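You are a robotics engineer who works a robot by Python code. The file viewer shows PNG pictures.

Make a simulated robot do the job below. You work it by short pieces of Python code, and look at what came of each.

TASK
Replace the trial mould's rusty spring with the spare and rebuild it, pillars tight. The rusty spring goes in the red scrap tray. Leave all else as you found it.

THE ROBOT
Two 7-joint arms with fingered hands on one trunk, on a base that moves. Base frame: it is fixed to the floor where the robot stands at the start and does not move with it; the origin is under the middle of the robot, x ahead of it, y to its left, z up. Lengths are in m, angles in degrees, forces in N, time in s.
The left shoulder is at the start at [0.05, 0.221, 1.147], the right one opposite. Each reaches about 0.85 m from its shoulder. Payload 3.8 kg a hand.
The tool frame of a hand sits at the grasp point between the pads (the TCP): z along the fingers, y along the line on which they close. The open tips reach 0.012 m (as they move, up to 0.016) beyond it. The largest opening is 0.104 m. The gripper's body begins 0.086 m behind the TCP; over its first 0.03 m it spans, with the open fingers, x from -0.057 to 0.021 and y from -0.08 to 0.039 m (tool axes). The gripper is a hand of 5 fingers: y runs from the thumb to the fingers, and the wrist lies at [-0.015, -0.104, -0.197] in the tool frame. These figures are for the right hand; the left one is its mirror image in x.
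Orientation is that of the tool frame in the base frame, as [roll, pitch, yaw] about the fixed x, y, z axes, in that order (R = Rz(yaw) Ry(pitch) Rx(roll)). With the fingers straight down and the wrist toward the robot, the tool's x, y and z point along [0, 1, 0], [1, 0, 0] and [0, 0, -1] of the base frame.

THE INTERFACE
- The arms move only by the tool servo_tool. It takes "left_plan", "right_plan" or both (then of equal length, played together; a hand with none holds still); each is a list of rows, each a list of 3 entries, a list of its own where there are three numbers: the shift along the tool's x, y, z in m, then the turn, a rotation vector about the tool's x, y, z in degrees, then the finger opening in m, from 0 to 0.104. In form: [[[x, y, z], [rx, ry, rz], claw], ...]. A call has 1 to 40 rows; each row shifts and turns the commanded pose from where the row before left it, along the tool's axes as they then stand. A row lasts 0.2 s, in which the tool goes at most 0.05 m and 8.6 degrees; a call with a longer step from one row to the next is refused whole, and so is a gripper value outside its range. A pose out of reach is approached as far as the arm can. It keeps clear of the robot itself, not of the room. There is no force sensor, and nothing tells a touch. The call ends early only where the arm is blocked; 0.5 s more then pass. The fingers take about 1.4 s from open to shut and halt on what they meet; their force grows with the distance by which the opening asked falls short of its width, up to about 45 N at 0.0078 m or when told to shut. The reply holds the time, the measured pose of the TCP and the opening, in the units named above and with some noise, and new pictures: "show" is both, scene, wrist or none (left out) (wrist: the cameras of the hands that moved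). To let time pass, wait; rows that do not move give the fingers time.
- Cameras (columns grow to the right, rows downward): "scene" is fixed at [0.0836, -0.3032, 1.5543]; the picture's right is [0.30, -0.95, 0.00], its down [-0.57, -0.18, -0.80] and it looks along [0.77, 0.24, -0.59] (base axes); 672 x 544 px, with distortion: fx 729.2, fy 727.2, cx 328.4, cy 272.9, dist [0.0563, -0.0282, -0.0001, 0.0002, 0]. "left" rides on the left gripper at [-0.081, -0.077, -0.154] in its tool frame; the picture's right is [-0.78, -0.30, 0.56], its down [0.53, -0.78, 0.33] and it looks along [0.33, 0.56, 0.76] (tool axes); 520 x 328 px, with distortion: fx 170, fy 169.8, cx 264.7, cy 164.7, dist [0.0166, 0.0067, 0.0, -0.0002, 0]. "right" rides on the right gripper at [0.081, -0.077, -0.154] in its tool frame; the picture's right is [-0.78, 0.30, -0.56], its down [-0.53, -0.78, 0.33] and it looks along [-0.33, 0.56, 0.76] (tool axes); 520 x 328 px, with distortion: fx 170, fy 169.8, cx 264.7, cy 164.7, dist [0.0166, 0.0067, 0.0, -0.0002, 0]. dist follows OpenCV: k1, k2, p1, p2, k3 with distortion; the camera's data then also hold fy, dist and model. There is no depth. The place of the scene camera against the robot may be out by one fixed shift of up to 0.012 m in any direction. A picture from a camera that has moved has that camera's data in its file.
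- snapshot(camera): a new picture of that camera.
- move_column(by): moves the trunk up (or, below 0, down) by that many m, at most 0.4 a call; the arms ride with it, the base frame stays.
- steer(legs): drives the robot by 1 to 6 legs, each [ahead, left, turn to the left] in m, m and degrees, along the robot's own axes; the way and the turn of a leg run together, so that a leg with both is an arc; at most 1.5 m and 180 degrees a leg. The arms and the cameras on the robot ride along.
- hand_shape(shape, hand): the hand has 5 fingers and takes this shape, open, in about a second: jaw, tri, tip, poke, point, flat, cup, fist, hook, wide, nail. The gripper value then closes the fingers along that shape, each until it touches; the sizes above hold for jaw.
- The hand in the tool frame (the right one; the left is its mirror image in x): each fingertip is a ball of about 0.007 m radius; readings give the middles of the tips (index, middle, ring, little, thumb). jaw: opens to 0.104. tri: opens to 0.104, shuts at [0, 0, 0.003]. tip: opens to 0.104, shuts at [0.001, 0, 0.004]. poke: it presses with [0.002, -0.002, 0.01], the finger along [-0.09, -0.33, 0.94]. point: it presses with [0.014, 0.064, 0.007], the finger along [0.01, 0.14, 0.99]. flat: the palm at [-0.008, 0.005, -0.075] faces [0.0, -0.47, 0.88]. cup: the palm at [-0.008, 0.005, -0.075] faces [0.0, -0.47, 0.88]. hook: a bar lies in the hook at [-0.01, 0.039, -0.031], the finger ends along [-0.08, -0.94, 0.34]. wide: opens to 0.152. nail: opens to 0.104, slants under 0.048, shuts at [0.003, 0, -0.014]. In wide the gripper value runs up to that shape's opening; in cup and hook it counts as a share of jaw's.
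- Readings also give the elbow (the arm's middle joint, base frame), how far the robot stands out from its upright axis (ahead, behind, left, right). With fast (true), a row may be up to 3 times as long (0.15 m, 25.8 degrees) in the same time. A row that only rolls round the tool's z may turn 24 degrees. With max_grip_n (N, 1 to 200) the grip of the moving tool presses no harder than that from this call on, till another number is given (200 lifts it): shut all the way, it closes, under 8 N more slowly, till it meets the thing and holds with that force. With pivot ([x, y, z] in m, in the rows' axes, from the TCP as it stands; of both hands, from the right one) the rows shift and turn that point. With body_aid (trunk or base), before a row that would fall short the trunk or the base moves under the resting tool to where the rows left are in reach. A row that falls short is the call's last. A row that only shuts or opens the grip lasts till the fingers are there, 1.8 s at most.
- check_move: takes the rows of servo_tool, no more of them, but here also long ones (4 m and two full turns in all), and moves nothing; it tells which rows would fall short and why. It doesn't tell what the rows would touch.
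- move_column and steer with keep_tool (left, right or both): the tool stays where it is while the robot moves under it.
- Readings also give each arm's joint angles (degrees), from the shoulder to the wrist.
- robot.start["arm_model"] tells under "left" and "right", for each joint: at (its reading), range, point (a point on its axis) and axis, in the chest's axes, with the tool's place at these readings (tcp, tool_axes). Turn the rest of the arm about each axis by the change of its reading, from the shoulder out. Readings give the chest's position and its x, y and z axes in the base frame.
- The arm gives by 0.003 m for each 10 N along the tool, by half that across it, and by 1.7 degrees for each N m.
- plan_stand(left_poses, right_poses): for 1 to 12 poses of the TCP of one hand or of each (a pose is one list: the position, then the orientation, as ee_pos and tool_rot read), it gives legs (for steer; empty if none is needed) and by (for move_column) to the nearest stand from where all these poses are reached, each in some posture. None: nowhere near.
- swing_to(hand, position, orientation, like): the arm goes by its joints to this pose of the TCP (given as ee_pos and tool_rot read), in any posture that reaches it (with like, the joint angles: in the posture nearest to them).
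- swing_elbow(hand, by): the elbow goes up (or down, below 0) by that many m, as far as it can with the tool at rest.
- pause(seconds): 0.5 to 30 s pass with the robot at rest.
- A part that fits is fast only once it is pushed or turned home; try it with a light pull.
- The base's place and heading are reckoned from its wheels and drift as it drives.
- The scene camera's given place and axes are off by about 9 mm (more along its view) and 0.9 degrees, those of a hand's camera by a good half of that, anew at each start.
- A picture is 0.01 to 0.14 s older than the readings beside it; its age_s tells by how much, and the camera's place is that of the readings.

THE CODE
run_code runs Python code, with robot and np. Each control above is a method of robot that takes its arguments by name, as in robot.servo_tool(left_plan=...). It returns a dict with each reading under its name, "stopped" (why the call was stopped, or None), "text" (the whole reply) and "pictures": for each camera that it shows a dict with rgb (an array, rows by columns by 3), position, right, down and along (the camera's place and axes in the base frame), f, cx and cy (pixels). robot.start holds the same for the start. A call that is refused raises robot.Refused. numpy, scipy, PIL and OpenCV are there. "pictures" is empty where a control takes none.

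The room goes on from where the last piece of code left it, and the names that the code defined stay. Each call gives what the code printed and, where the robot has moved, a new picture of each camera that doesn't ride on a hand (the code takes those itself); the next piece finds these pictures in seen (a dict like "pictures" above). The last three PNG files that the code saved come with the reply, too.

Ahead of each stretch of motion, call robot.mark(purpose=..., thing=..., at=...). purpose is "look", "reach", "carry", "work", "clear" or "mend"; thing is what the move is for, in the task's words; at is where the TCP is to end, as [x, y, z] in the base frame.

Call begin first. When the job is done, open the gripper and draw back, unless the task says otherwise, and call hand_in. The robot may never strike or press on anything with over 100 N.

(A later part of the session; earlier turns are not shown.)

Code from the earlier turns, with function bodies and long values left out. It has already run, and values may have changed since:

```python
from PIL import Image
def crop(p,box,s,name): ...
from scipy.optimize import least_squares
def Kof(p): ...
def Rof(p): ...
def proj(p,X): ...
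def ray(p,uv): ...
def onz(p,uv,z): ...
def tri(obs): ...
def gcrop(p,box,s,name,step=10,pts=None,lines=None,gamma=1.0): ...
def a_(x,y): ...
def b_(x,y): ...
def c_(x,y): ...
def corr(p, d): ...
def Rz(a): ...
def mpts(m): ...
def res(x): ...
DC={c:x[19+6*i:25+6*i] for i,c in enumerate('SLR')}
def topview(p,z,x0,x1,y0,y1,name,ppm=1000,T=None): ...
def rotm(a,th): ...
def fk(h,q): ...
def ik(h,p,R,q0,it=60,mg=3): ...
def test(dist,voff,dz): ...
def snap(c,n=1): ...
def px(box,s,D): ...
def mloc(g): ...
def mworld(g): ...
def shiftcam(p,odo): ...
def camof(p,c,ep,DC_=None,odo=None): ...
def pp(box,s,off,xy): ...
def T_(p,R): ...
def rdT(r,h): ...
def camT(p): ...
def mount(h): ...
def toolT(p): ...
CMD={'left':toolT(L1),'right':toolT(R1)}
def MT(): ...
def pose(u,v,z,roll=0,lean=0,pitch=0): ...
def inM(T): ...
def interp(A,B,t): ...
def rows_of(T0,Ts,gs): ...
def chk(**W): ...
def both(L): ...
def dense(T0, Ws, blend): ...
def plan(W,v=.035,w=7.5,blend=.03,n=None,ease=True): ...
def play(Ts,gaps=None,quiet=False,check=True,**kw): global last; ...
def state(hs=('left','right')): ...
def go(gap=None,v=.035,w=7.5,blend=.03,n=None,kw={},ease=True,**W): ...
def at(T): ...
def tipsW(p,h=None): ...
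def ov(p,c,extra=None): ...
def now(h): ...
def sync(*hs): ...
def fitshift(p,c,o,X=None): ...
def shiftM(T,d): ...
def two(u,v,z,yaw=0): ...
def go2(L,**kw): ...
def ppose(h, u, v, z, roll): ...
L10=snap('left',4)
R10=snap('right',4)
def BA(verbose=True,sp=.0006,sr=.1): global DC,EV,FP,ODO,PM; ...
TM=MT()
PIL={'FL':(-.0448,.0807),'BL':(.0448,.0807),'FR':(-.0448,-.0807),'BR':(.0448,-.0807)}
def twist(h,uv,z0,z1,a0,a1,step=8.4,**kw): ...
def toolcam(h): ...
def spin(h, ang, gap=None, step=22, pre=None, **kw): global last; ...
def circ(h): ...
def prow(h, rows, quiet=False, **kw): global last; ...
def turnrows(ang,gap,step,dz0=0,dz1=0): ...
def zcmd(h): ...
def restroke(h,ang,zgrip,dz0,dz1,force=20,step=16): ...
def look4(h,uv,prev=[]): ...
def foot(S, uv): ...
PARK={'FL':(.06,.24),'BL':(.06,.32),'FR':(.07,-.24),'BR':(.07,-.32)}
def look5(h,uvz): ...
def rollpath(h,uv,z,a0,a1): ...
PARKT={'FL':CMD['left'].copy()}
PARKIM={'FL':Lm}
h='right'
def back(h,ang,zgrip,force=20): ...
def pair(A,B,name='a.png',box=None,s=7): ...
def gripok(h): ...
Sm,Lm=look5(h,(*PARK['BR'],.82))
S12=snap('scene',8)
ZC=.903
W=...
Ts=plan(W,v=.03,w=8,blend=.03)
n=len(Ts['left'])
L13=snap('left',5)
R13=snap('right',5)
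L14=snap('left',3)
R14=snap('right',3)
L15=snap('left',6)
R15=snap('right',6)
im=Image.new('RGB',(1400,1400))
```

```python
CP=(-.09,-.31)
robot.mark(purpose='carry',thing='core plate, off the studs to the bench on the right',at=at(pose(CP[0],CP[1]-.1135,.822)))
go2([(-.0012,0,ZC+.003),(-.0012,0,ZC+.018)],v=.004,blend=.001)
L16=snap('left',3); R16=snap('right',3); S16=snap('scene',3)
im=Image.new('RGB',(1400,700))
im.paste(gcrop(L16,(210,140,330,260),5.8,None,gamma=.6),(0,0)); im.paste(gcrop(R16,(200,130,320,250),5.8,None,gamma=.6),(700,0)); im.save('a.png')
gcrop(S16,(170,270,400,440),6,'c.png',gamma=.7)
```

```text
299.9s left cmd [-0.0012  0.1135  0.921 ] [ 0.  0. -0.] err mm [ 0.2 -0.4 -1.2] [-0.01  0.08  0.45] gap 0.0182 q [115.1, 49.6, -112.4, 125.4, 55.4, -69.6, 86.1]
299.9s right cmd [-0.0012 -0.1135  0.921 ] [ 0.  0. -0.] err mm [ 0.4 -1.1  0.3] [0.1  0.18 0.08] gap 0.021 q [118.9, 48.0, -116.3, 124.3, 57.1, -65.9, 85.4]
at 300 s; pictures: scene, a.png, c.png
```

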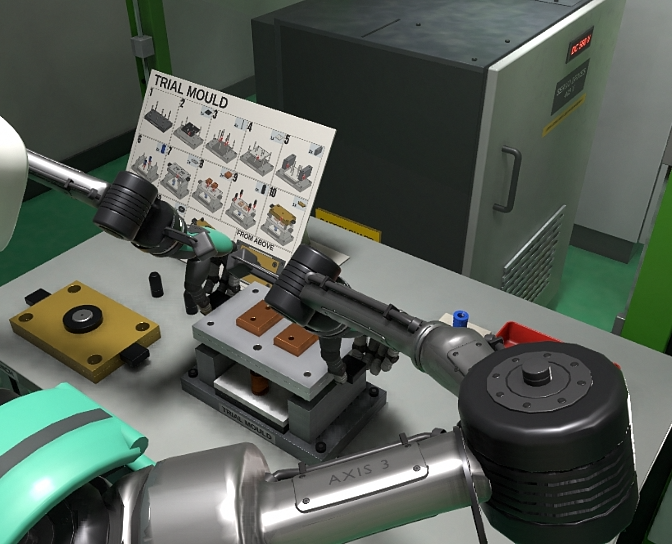

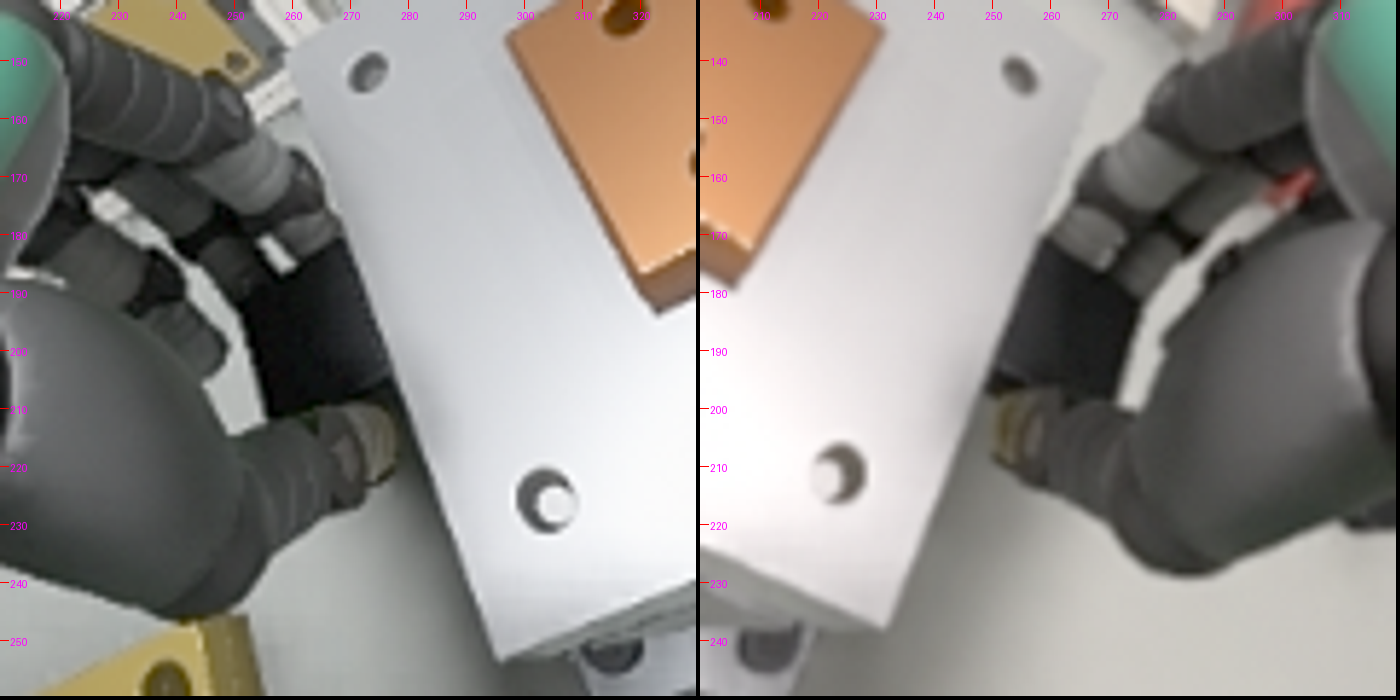

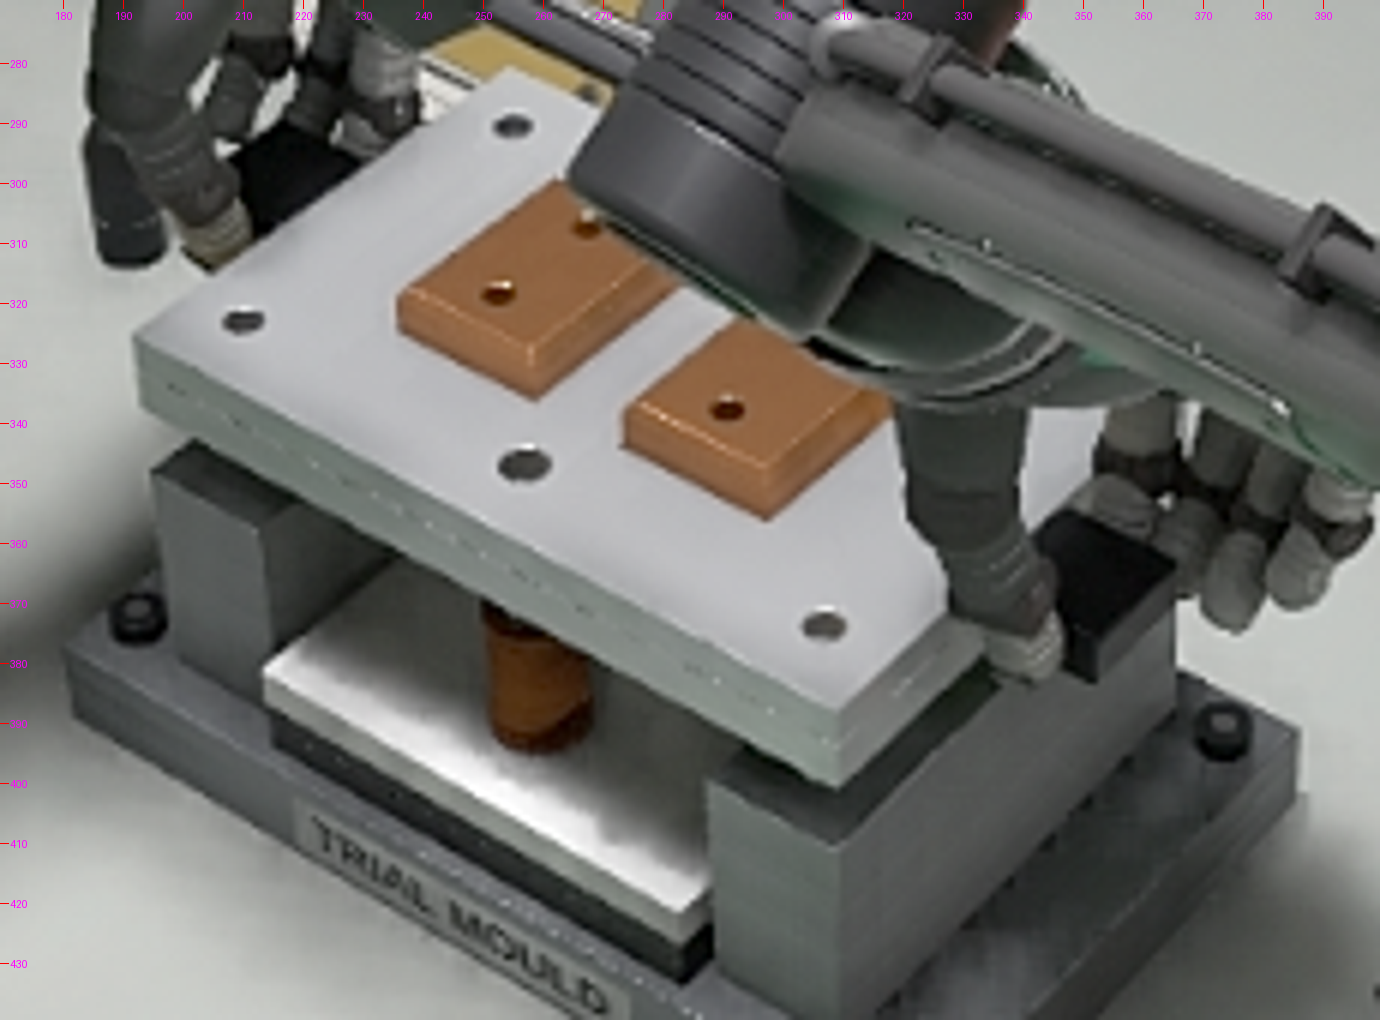

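```python
go2([(-.0012,0,ZC+.046)],v=.006)
L17=snap('left',6); R17=snap('right',6); S17=snap('scene',6)
im=Image.new('RGB',(1400,700))
im.paste(gcrop(L17,(210,140,330,260),5.8,None,gamma=.6),(0,0)); im.paste(gcrop(R17,(200,130,320,250),5.8,None,gamma=.6),(700,0)); im.save('a.png')
gcrop(S17,(170,250,400,440),6,'c.png',gamma=.7)
chk(**both([(-.0012,0,.965),(CP[0],CP[1],.965),(CP[0],CP[1],.82)]))
```

```text
301.7s left cmd [-0.0012  0.1135  0.949 ] [ 0.  0. -0.] err mm [ 0.9  0.4 -0.6] [-0.07  0.08  0.18] gap 0.0182 q [117.0, 50.3, -110.0, 125.4, 59.3, -71.0, 83.4]
301.7s right cmd [-0.0012 -0.1135  0.949 ] [ 0.  0. -0.] err mm [ 1.8  1.2 -0. ] [0.04 0.12 0.16] gap 0.021 q [121.0, 48.4, -114.4, 124.2, 60.9, -67.2, 83.0]
every row is in reach
left fingertips at the last pose, as now bent (base frame): [[0.614, -0.186, 0.816], [0.62, -0.17, 0.816], [0.617, -0.154, 0.82], [0.623, -0.14, 0.833], [0.579, -0.169, 0.817]]
right fingertips at the last pose, as now bent (base frame): [[0.546, -0.39, 0.815], [0.541, -0.405, 0.814], [0.53, -0.419, 0.819], [0.527, -0.433, 0.831], [0.507, -0.382, 0.817]]
at 302 s; pictures: scene, a.png, c.png
```

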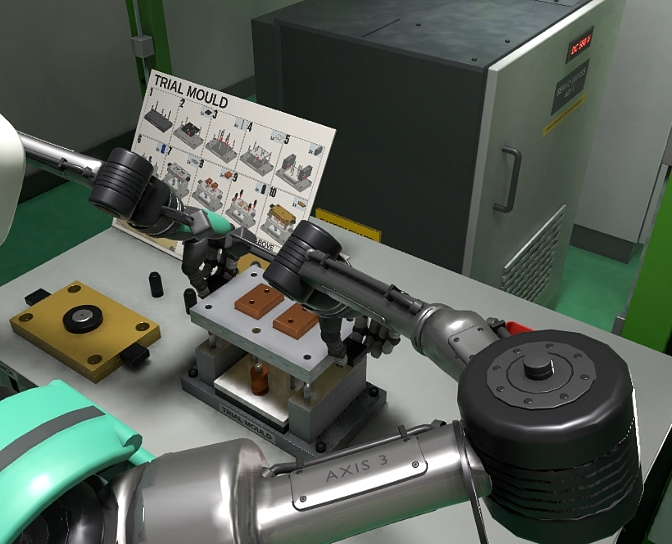

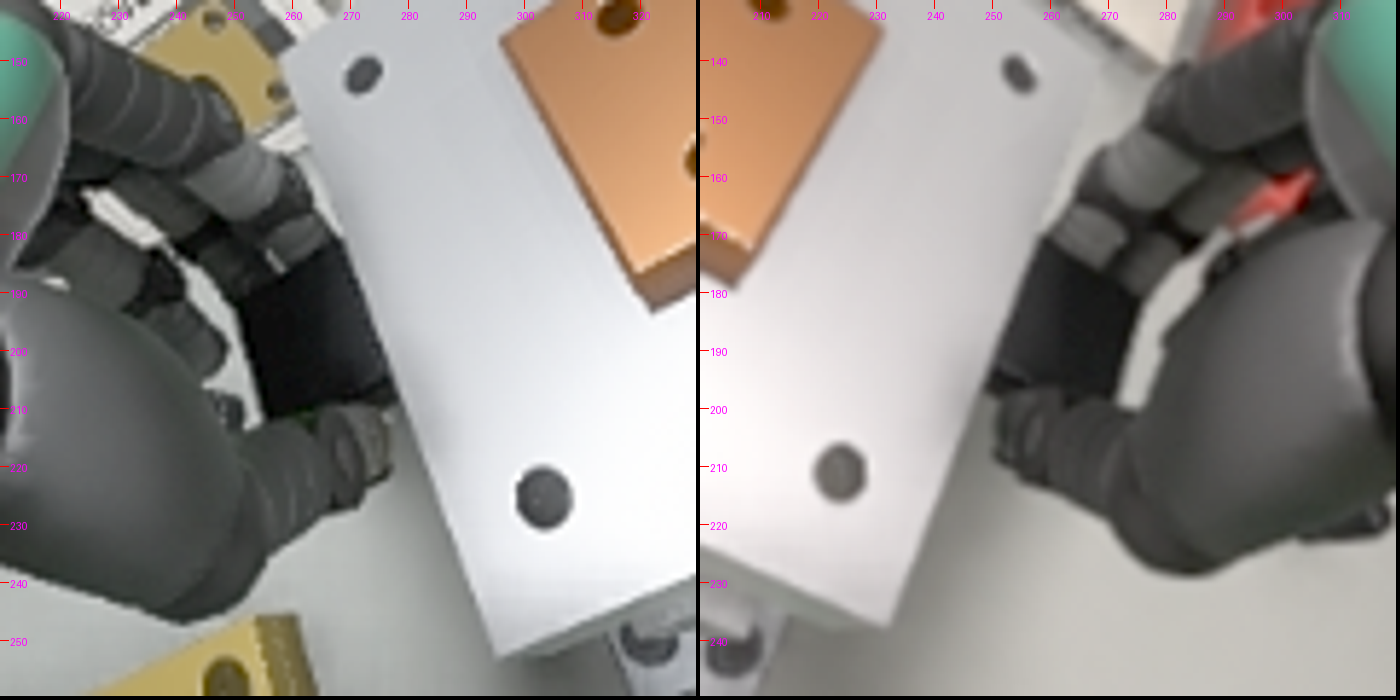

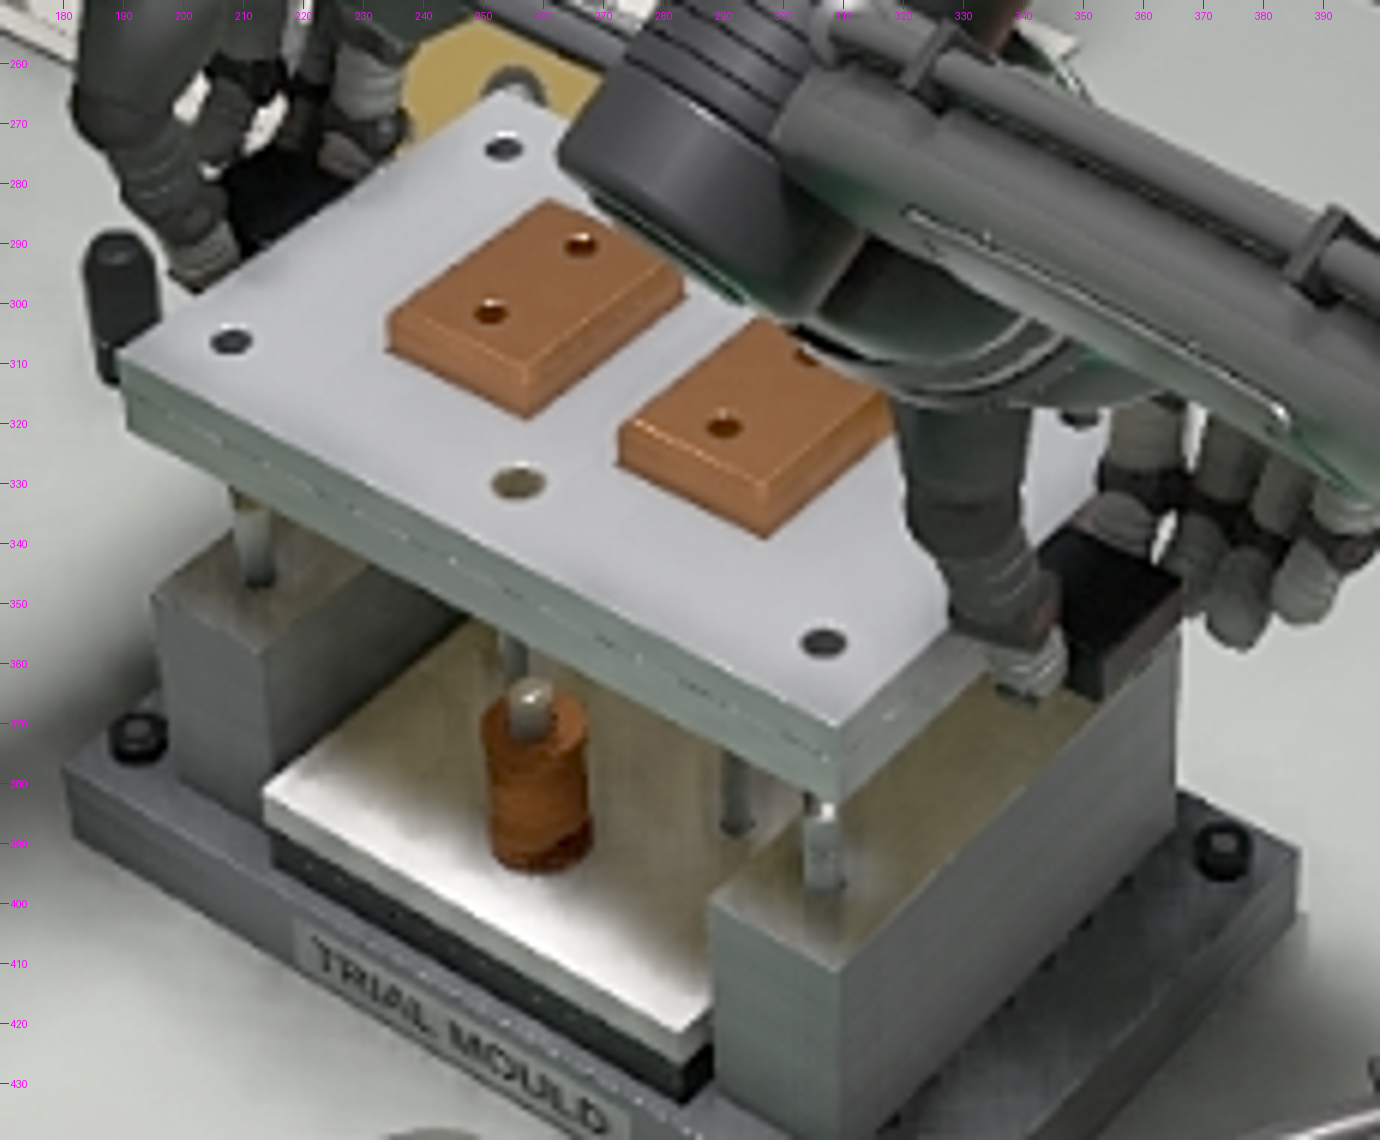

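```python
go2([(-.0012,0,.972),(CP[0],CP[1],.972),(CP[0],CP[1],.828)],v=.028,blend=.035)
go2([(CP[0],CP[1],.8195)],v=.003)
print(last['left_elbow'],last['right_elbow'])
L18=snap('left',3); R18=snap('right',3); S18=snap('scene',4)
im=Image.new('RGB',(1400,700))
im.paste(gcrop(L18,(210,140,330,260),5.8,None,gamma=.6),(0,0)); im.paste(gcrop(R18,(200,130,320,250),5.8,None,gamma=.6),(700,0)); im.save('a.png')
```

```text
305.8s left cmd [-0.09   -0.1965  0.828 ] [ 0.  0. -0.] err mm [ 3.4 -0.9  0.2] [0.06 0.14 0.3 ] gap 0.0184 q [76.9, -9.1, -93.5, 88.7, 32.3, -95.4, 98.0]
305.8s right cmd [-0.09   -0.4235  0.828 ] [ 0.  0. -0.] err mm [-1.2  0.9 -3.4] [0.25 0.19 0.27] gap 0.0212 q [112.9, 109.8, -123.8, 123.5, 60.0, -41.4, 24.1]
307.5s left cmd [-0.09   -0.1965  0.8195] [ 0.  0. -0.] err mm [ 2.1 -1.8  1.4] [-0.08 -0.19  0.37] gap 0.0184 q [74.7, -9.1, -93.7, 87.8, 30.1, -94.7, 97.5]
307.5s right cmd [-0.09   -0.4235  0.8195] [ 0.  0. -0.] err mm [-1.7 -0.3  1. ] [ 0.22 -0.29 -0.14] gap 0.0206 q [109.8, 108.3, -123.3, 122.6, 58.0, -38.6, 26.7]
[0.6222, 0.179, 1.034] [0.1059, -0.3383, 1.1197]
at 308 s; pictures: scene, a.png
```

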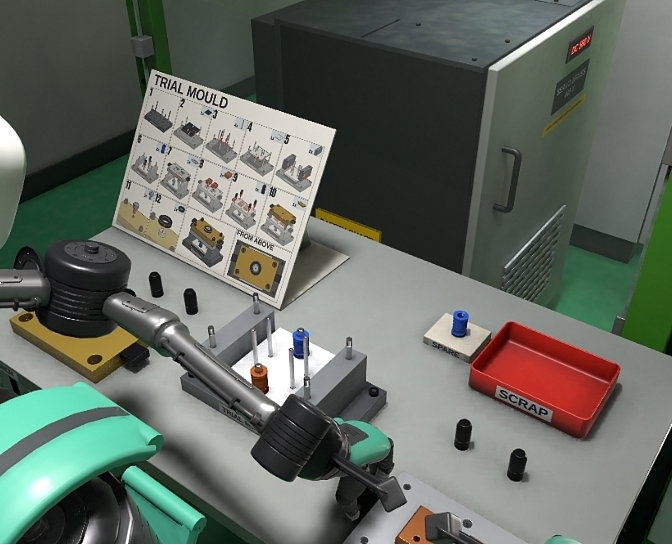

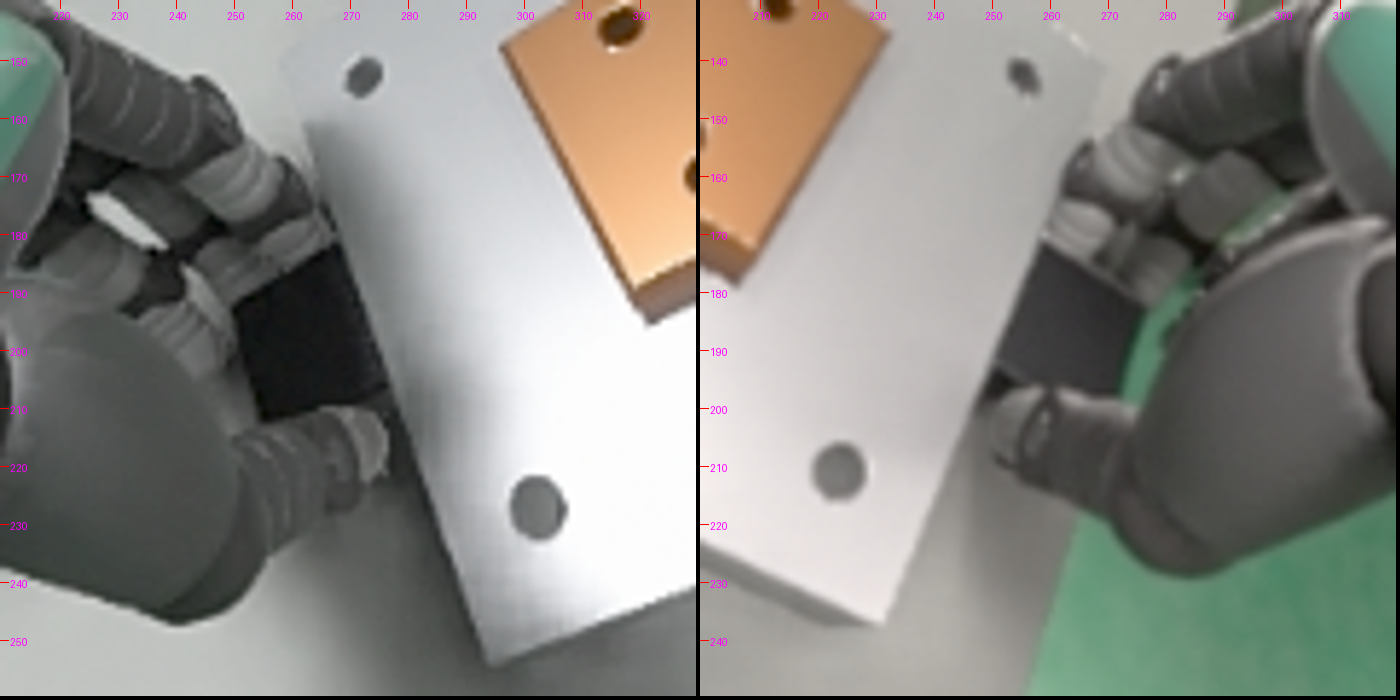

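```python
COREPARK={h:CMD[h].copy() for h in CMD}
robot.mark(purpose='clear',thing='core plate',at=at(pose(CP[0],CP[1]-.1135,.88)))
play({h:[CMD[h]] for h in CMD},dict(left=.05,right=.05))
L19=snap('left',4); R19=snap('right',4); S19=snap('scene',8)
gcrop(S19,(195,285,375,425),7.5,'a.png',gamma=.8)
gcrop(S19,(415,295,505,375),10,'b.png',gamma=.7)
```

```text
309.8s left cmd [-0.09   -0.1965  0.8195] [ 0.  0. -0.] err mm [ 2.2 -1.7  0. ] [-0.08 -0.03  0.34] gap 0.0504 q [74.6, -9.3, -93.6, 87.3, 30.2, -94.5, 97.3]
309.8s right cmd [-0.09   -0.4235  0.8195] [ 0.  0. -0.] err mm [-2.3  1.8 -0.8] [ 0.09 -0.08 -0.08] gap 0.0504 q [109.6, 107.9, -123.5, 122.4, 57.9, -38.6, 26.9]
at 310 s; pictures: scene, a.png, b.png
```

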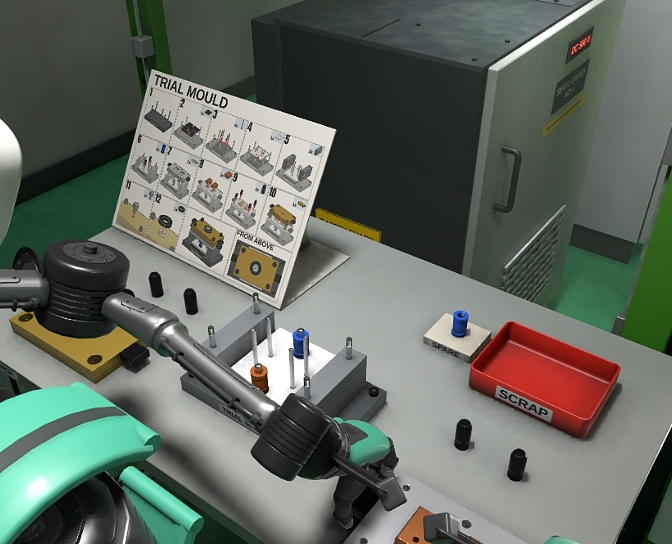

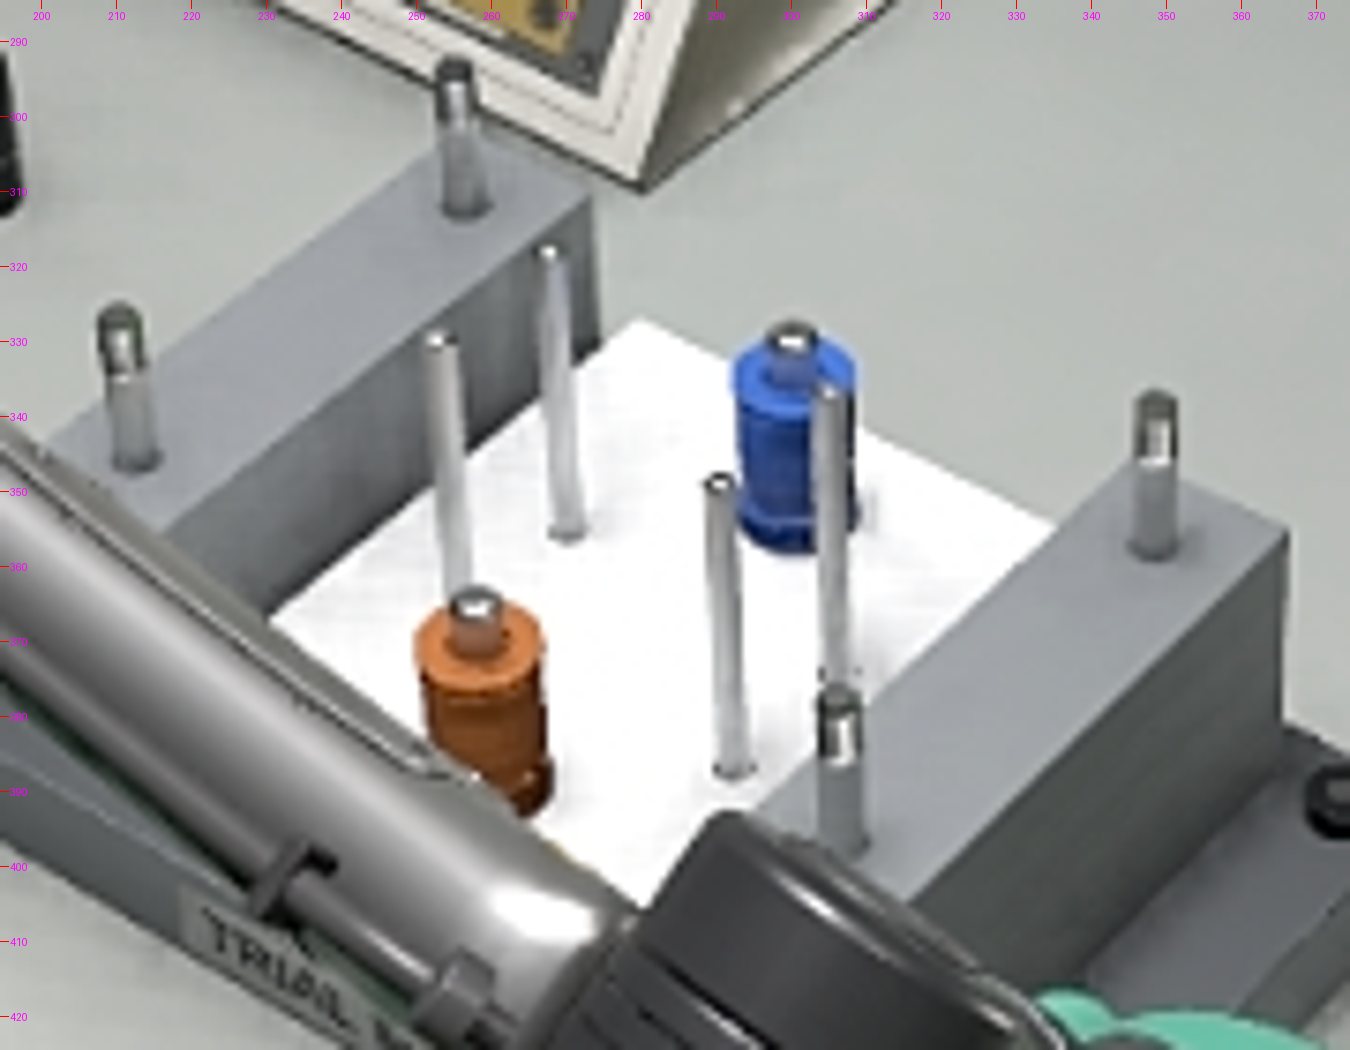

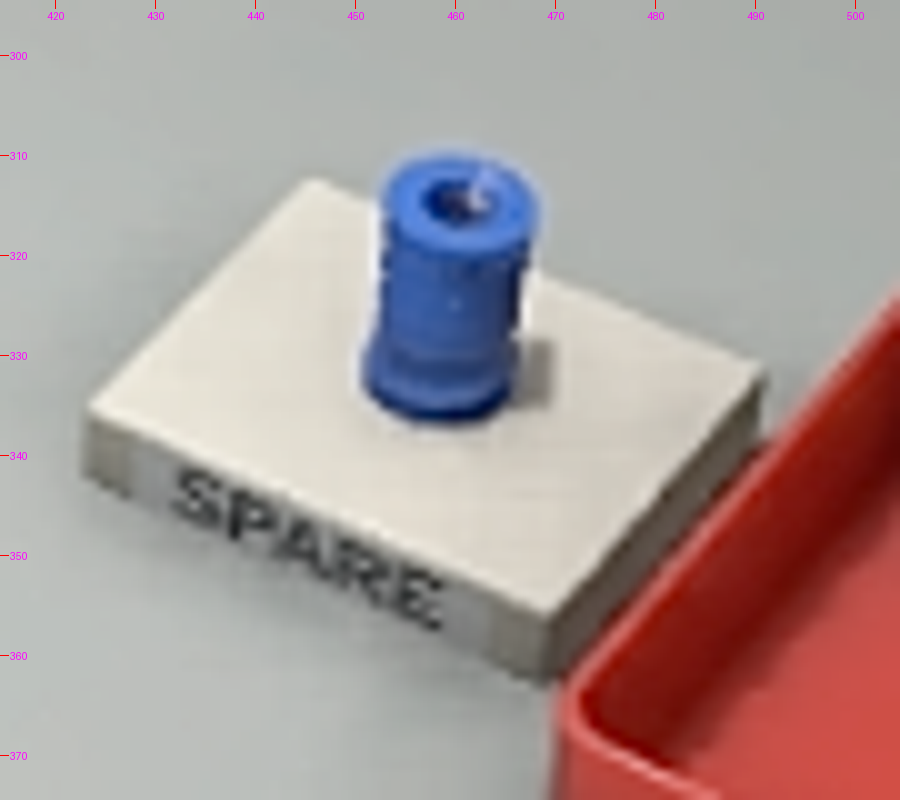

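```python
SC=camof(S19,'S',0); TMi=np.linalg.inv(TM)
def toM(X): return (TMi@np.r_[X,1])[:3]
def onplane(p,uv,axis,val):
    o=toM(p['position']); d=TMi[:3,:3]@ray(p,uv); return o+d*(val-o[axis])/d[axis]
A=px((195,285),7.5,dict(rpin=(476,599),rtop=(478,643),bpin=(792,334),btop=(794,377),eFL=(436,340),eBL=(548,252),eFR=(719,482),eBR=(830,392),sFL=(119,316),sBL=(454,67),sFR=(839,698),sBR=(1157,404),eFRb=(733,770),eBLb=(567,534),sBRb=(1154,548),sFLb=(136,460)))
for k in('rpin','rtop','bpin','btop'): print(k,onplane(SC,A[k],1,0))
for k in('sFL','sBL','sFR','sBR','sBRb','sFLb'): print(k,onplane(SC,A[k],0,-.0448 if k[1]=='F' else .0448))
for k,a,b in(('eFL',(548,622),(518,415)),('eBL',(481,517),(631,323)),('eFR',(880,451),(841,599)),('eBR',(765,348),(909,503))):
    X,e=tri([(SC,A[k]),(camof(L13,'L',1),pp((220,40),4.5,(0,0),a)),(camof(R13,'R',1),pp((0,30),4.5,(0,0),b))]); print(k,toM(X),e)
print(onplane(SC,A['eFRb'],0,-.0145),onplane(SC,A['eBLb'],0,.0145))
print('spare',onplane(SC,pp((415,295),10,(0,0),(460,203)),2,.8524),onplane(SC,pp((415,295),10,(0,0),(440,373)),2,.8148))
print('tray rim',[onplane(SC,np.array(a),2,.845) for a in((470,367),(510,320),(621,366),(586,418))])
for a in(-90,-75,-60):
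    print(a); chk(right=[pose(CP[0],CP[1]-.1135,.95),ppose('right',-.045,-.1,.99,a*.7),ppose('right',-.045,0,.95,a),ppose('right',-.045,0,.875,a),ppose('right',-.045,0,.96,a),ppose('right',.23,-.28,.96,0),ppose('right',.23,-.28,.835,0),ppose('right',.23,-.28,.90,0),ppose('right',.25,-.14,.90,0),ppose('right',.25,-.14,.84,0)])
```

```text
rpin [-0.0439 -0.      0.8952]
rtop [-0.0443  0.      0.8851]
bpin [0.0436 0.     0.8951]
btop [0.0438 0.     0.8846]
sFL [-0.0448  0.0806  0.9194]
sBL [0.0448 0.0809 0.9194]
sFR [-0.0448 -0.0806  0.9185]
sBR [ 0.0448 -0.0805  0.9188]
sBRb [ 0.0448 -0.0804  0.885 ]
sFLb [-0.0448  0.081   0.8853]
eFL [-0.0147  0.0334  0.9173] [array([-0.2, -0.2]), array([-0.4,  0.1]), array([0.9, 0.8])]
eBL [0.0154 0.0333 0.9175] [array([-0.2, -0.3]), array([-0.4,  0.2]), array([0.9, 0.8])]
eFR [-0.0152 -0.0311  0.9181] [array([-0.3, -0.2]), array([-1. ,  0.2]), array([0.8, 0.7])]
eBR [ 0.0154 -0.0312  0.9172] [array([-0.2, -0.2]), array([-0.8,  0.5]), array([0.9, 0.6])]
[-0.0145 -0.0311  0.8489] [0.0145 0.0321 0.85  ]
spare [ 0.2502 -0.1404  0.8524] [ 0.2551 -0.1386  0.8148]
tray rim [array([ 0.1648, -0.2017,  0.845 ]), array([ 0.2914, -0.2017,  0.845 ]), array([ 0.2896, -0.3664,  0.845 ]), array([ 0.1679, -0.3632,  0.845 ])]
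-90
every row is in reach
right fingertips at the last pose, as now bent (base frame): [[0.966, -0.229, 0.836], [0.961, -0.245, 0.836], [0.955, -0.261, 0.84], [0.953, -0.275, 0.852], [0.903, -0.214, 0.837]]
-75
every row is in reach
right fingertips at the last pose, as now bent (base frame): [[0.966, -0.229, 0.836], [0.961, -0.245, 0.836], [0.955, -0.261, 0.84], [0.953, -0.275, 0.852], [0.903, -0.214, 0.837]]
-60
right hand would fall short: row 4 (row 4: the arm would meet the other arm; short by 0.013 m and 0.0 degrees; another posture of the arm reaches the last pose; with body_aid the robot looks for a place from which the rows are in reach)
right fingertips at the last pose, as now bent (base frame): [[0.966, -0.229, 0.836], [0.961, -0.245, 0.836], [0.955, -0.261, 0.84], [0.953, -0.275, 0.852], [0.903, -0.214, 0.837]]
at 310 s; pictures: scene
```

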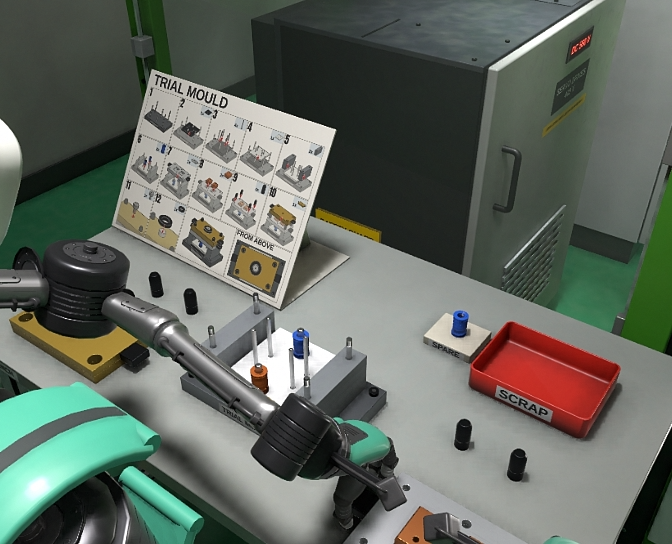

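```python
SP=(-.044,0.); h='right'; ZS=.8735
AX={'left':np.array([.001,.002]),'right':np.array([-.0015,.002])}
robot.mark(purpose='reach',thing='rusty spring',at=at(pose(*SP,ZS)))
W=dict(left=[pose(CP[0],CP[1]+.1135,.90),pose(-.09,-.17,.985),pose(-.06,.22,.995),pose(-.04,.32,.99),pose(-.03,.32,.985)],
       right=[pose(CP[0],CP[1]-.1135,.90),pose(-.09,-.41,.98,-3),ppose(h,-.05,-.10,.99,-62),ppose(h,*SP,.975,-90),ppose(h,*SP,.925,-90)])
Ts=plan(W,v=.04,w=8,blend=.04); n=len(Ts['left']); print(n)
play(Ts,dict(left=.05,right=[.05]*4+[.038]*(n-4)))
S20=snap('scene',4); R20=snap('right',5)
def MW(P): return np.atleast_2d(P)@TM[:3,:3].T+TM[:3,3]
FIX=np.array([(-.044,0,.895),(.044,0,.895)]+[(a*.015,b*.032,.9175) for a in(-1,1) for b in(-1,1)]+[(a*.0448,b*.0807,.919) for a in(-1,1) for b in(-1,1)])
gcrop(R20,(130,90,330,290),6.5,'a.png',gamma=.8,pts=proj(camof(R20,'R',1),MW(FIX)))
```

```text
20
314.3s left cmd [-0.03   0.32   0.985] [ 0.  0. -0.] err mm [-0.8  0.4  0.1] [-0.09 -0.1   0.32] gap 0.0504 q [93.1, 91.9, -78.8, 129.8, 69.7, -66.5, 43.4]
314.3s right cmd [-0.0425  0.002   0.925 ] [  0.   0. -90.] err mm [-1.6  2.8 -0. ] [-0.05 -0.27 -0.18] gap 0.0397 q [117.8, -2.2, -115.6, 83.7, 105.8, -104.0, 166.6]
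at 314 s; pictures: scene, a.png
```

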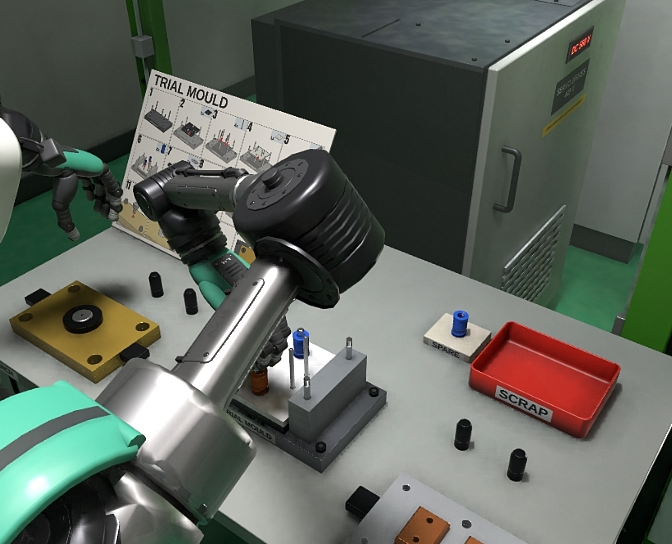

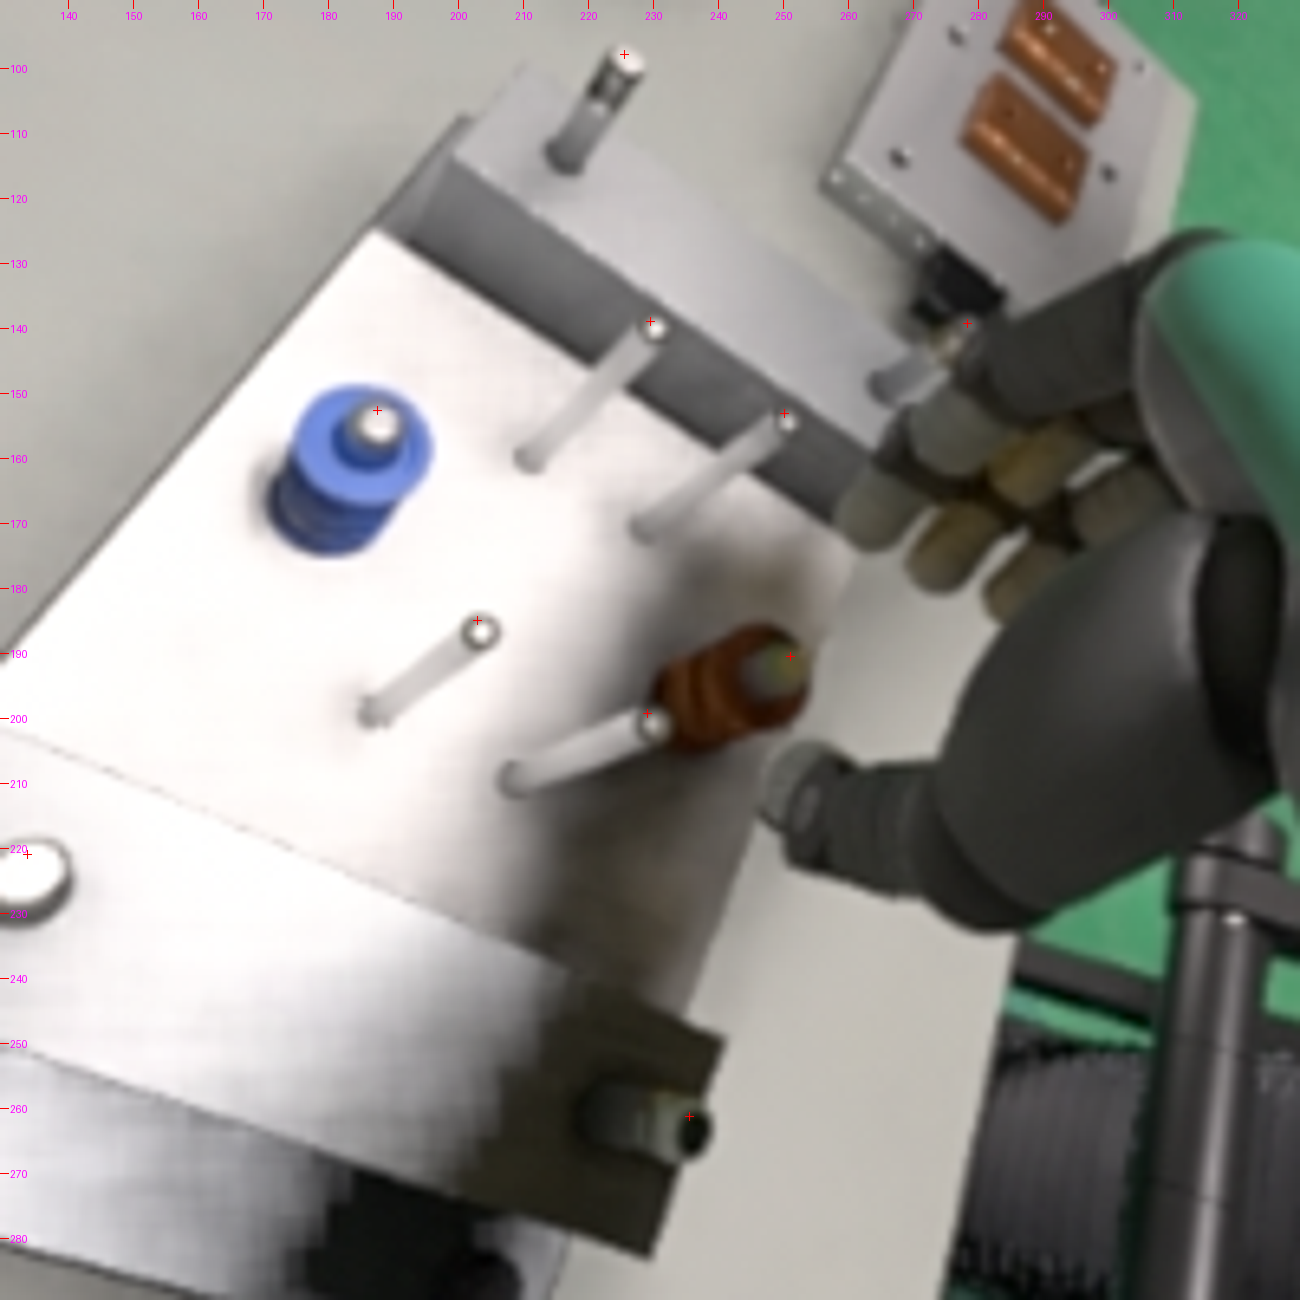

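```python
def camAt(h,T):
    p=dict(L10 if h=='left' else R10); M=T@mount(h); p['position']=M[:3,3]; p['right'],p['down'],p['along']=M[:3,:3].T
    return corr(p,DC[h[0].upper()])
def seenerr(h,P,UV,T=None):
    # where the hand really is, against the commanded pose (mm, mould axes), from known points
    T=CMD[h] if T is None else T
    f=lambda d:(proj(camAt(h,shiftM(T,d)),MW(P))-np.array(UV)).ravel()
    s=least_squares(f,np.zeros(3),x_scale=.001); return np.round(s.x*1000,1),round(s.fun.std(),2)
print(seenerr(h,FIX[[1,2,3,4,5,7,8]],[pp((130,90),6.5,(0,0),a) for a in((378,422),(787,421),(652,722),(654,327),(481,632),(692,1131),(628,60))]))
go(right=ppose(h,*SP,ZS,-90),v=.014)
Ra=snap(h,3)
prow(h,[(0,0,0)],max_grip_n=15); print(circ(h))
Rb=snap(h,3); pair(Ra,Rb); RSP=Rb
S21=snap('scene',3); gcrop(S21,(215,310,335,420),8,'b.png',gamma=.7)
```

```text
(array([-0.5,  1.2, -0.5]), np.float64(0.26))
315.7s right cmd [-0.0425  0.002   0.8735] [  0.   0. -90.] err mm [0.8 1.5 0.6] [ 0.11 -0.01 -0.17] gap 0.0397 q [108.6, -1.8, -114.6, 82.2, 97.6, -103.6, 168.8]
317.6s right cmd [-0.0425  0.002   0.8735] [  0.   0. -90.] err mm [0.9 1.5 0.5] [ 0.11  0.03 -0.17] gap 0.0185 q [108.6, -1.8, -114.6, 82.2, 97.6, -103.5, 168.8]
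(array([-1.2,  3.6]), np.float64(16.3), [[6.1, 18.2], [-11.0, 16.6], [0.8, -12.6]])
at 318 s; pictures: scene, a.png, b.png
```

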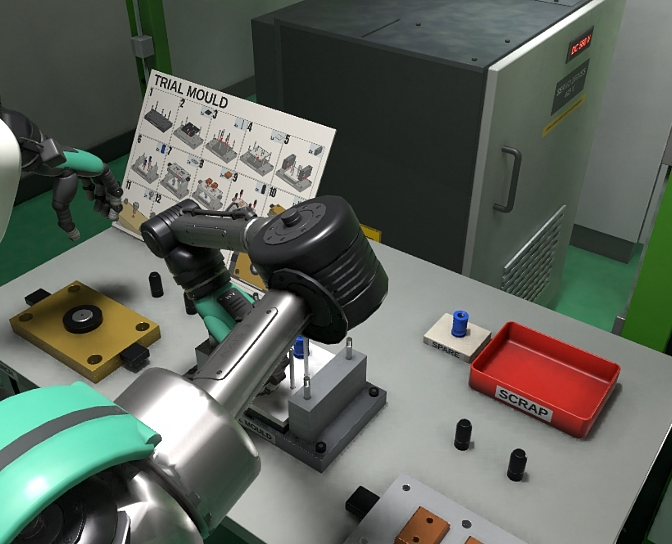

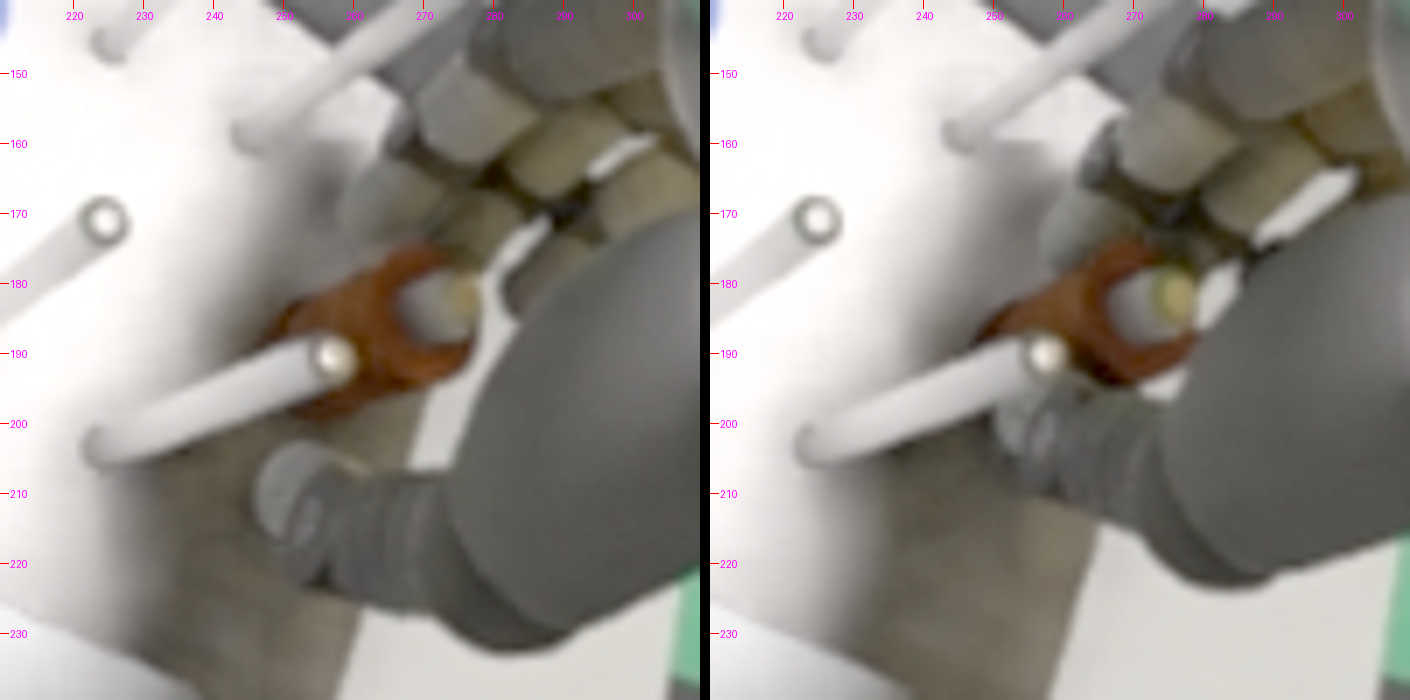

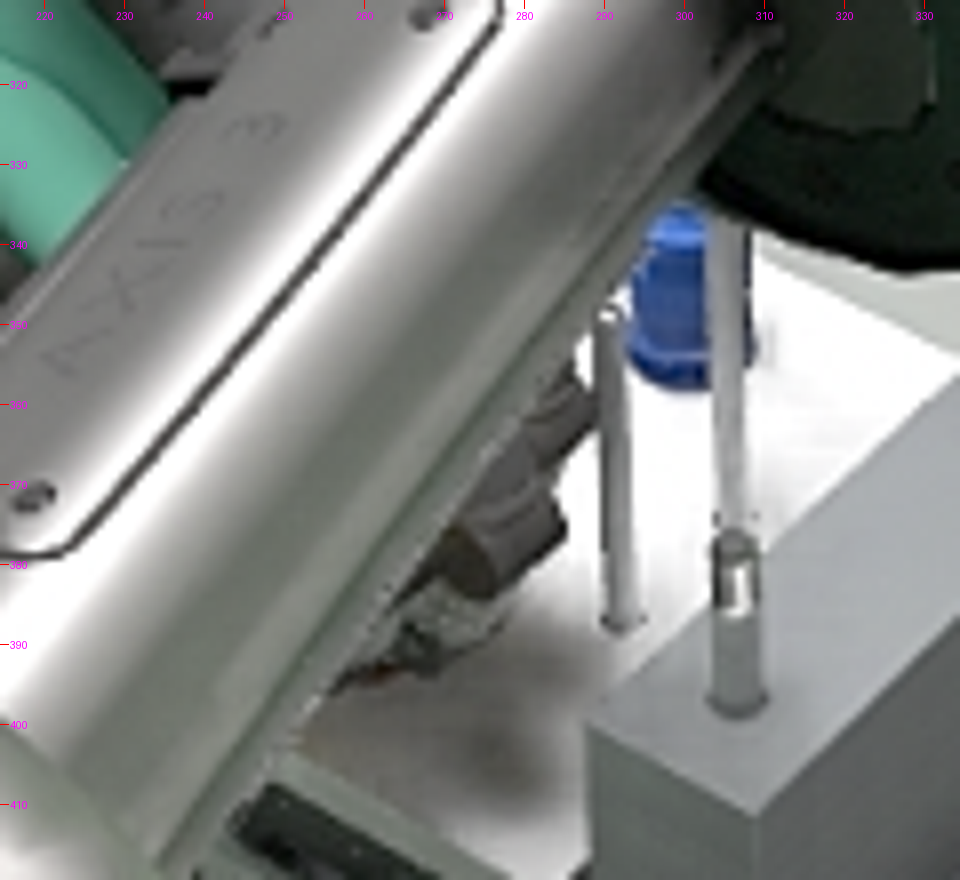

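```python
TR=(.228,-.283)
robot.mark(purpose='carry',thing='rusty spring, to the red scrap tray',at=at(pose(*TR,.832)))
go(right=ppose(h,*SP,ZS+.054,-90),v=.008); print(circ(h))
RSP2=snap(h,5); pair(Rb,RSP2); S22=snap('scene',4); gcrop(S22,(215,310,335,420),8,'b.png',gamma=.7)
```

```text
319.7s right cmd [-0.0425  0.002   0.9275] [  0.   0. -90.] err mm [-0.8  0.8  1.5] [ 0.12  0.02 -0.19] gap 0.0166 q [115.9, -0.4, -112.7, 84.4, 103.0, -106.3, 167.3]
(array([-4.2,  4. ]), np.float64(16.2), [[5.6, 16.9], [-12.4, 18.0], [0.2, -11.6]])
at 320 s; pictures: scene, a.png, b.png
```

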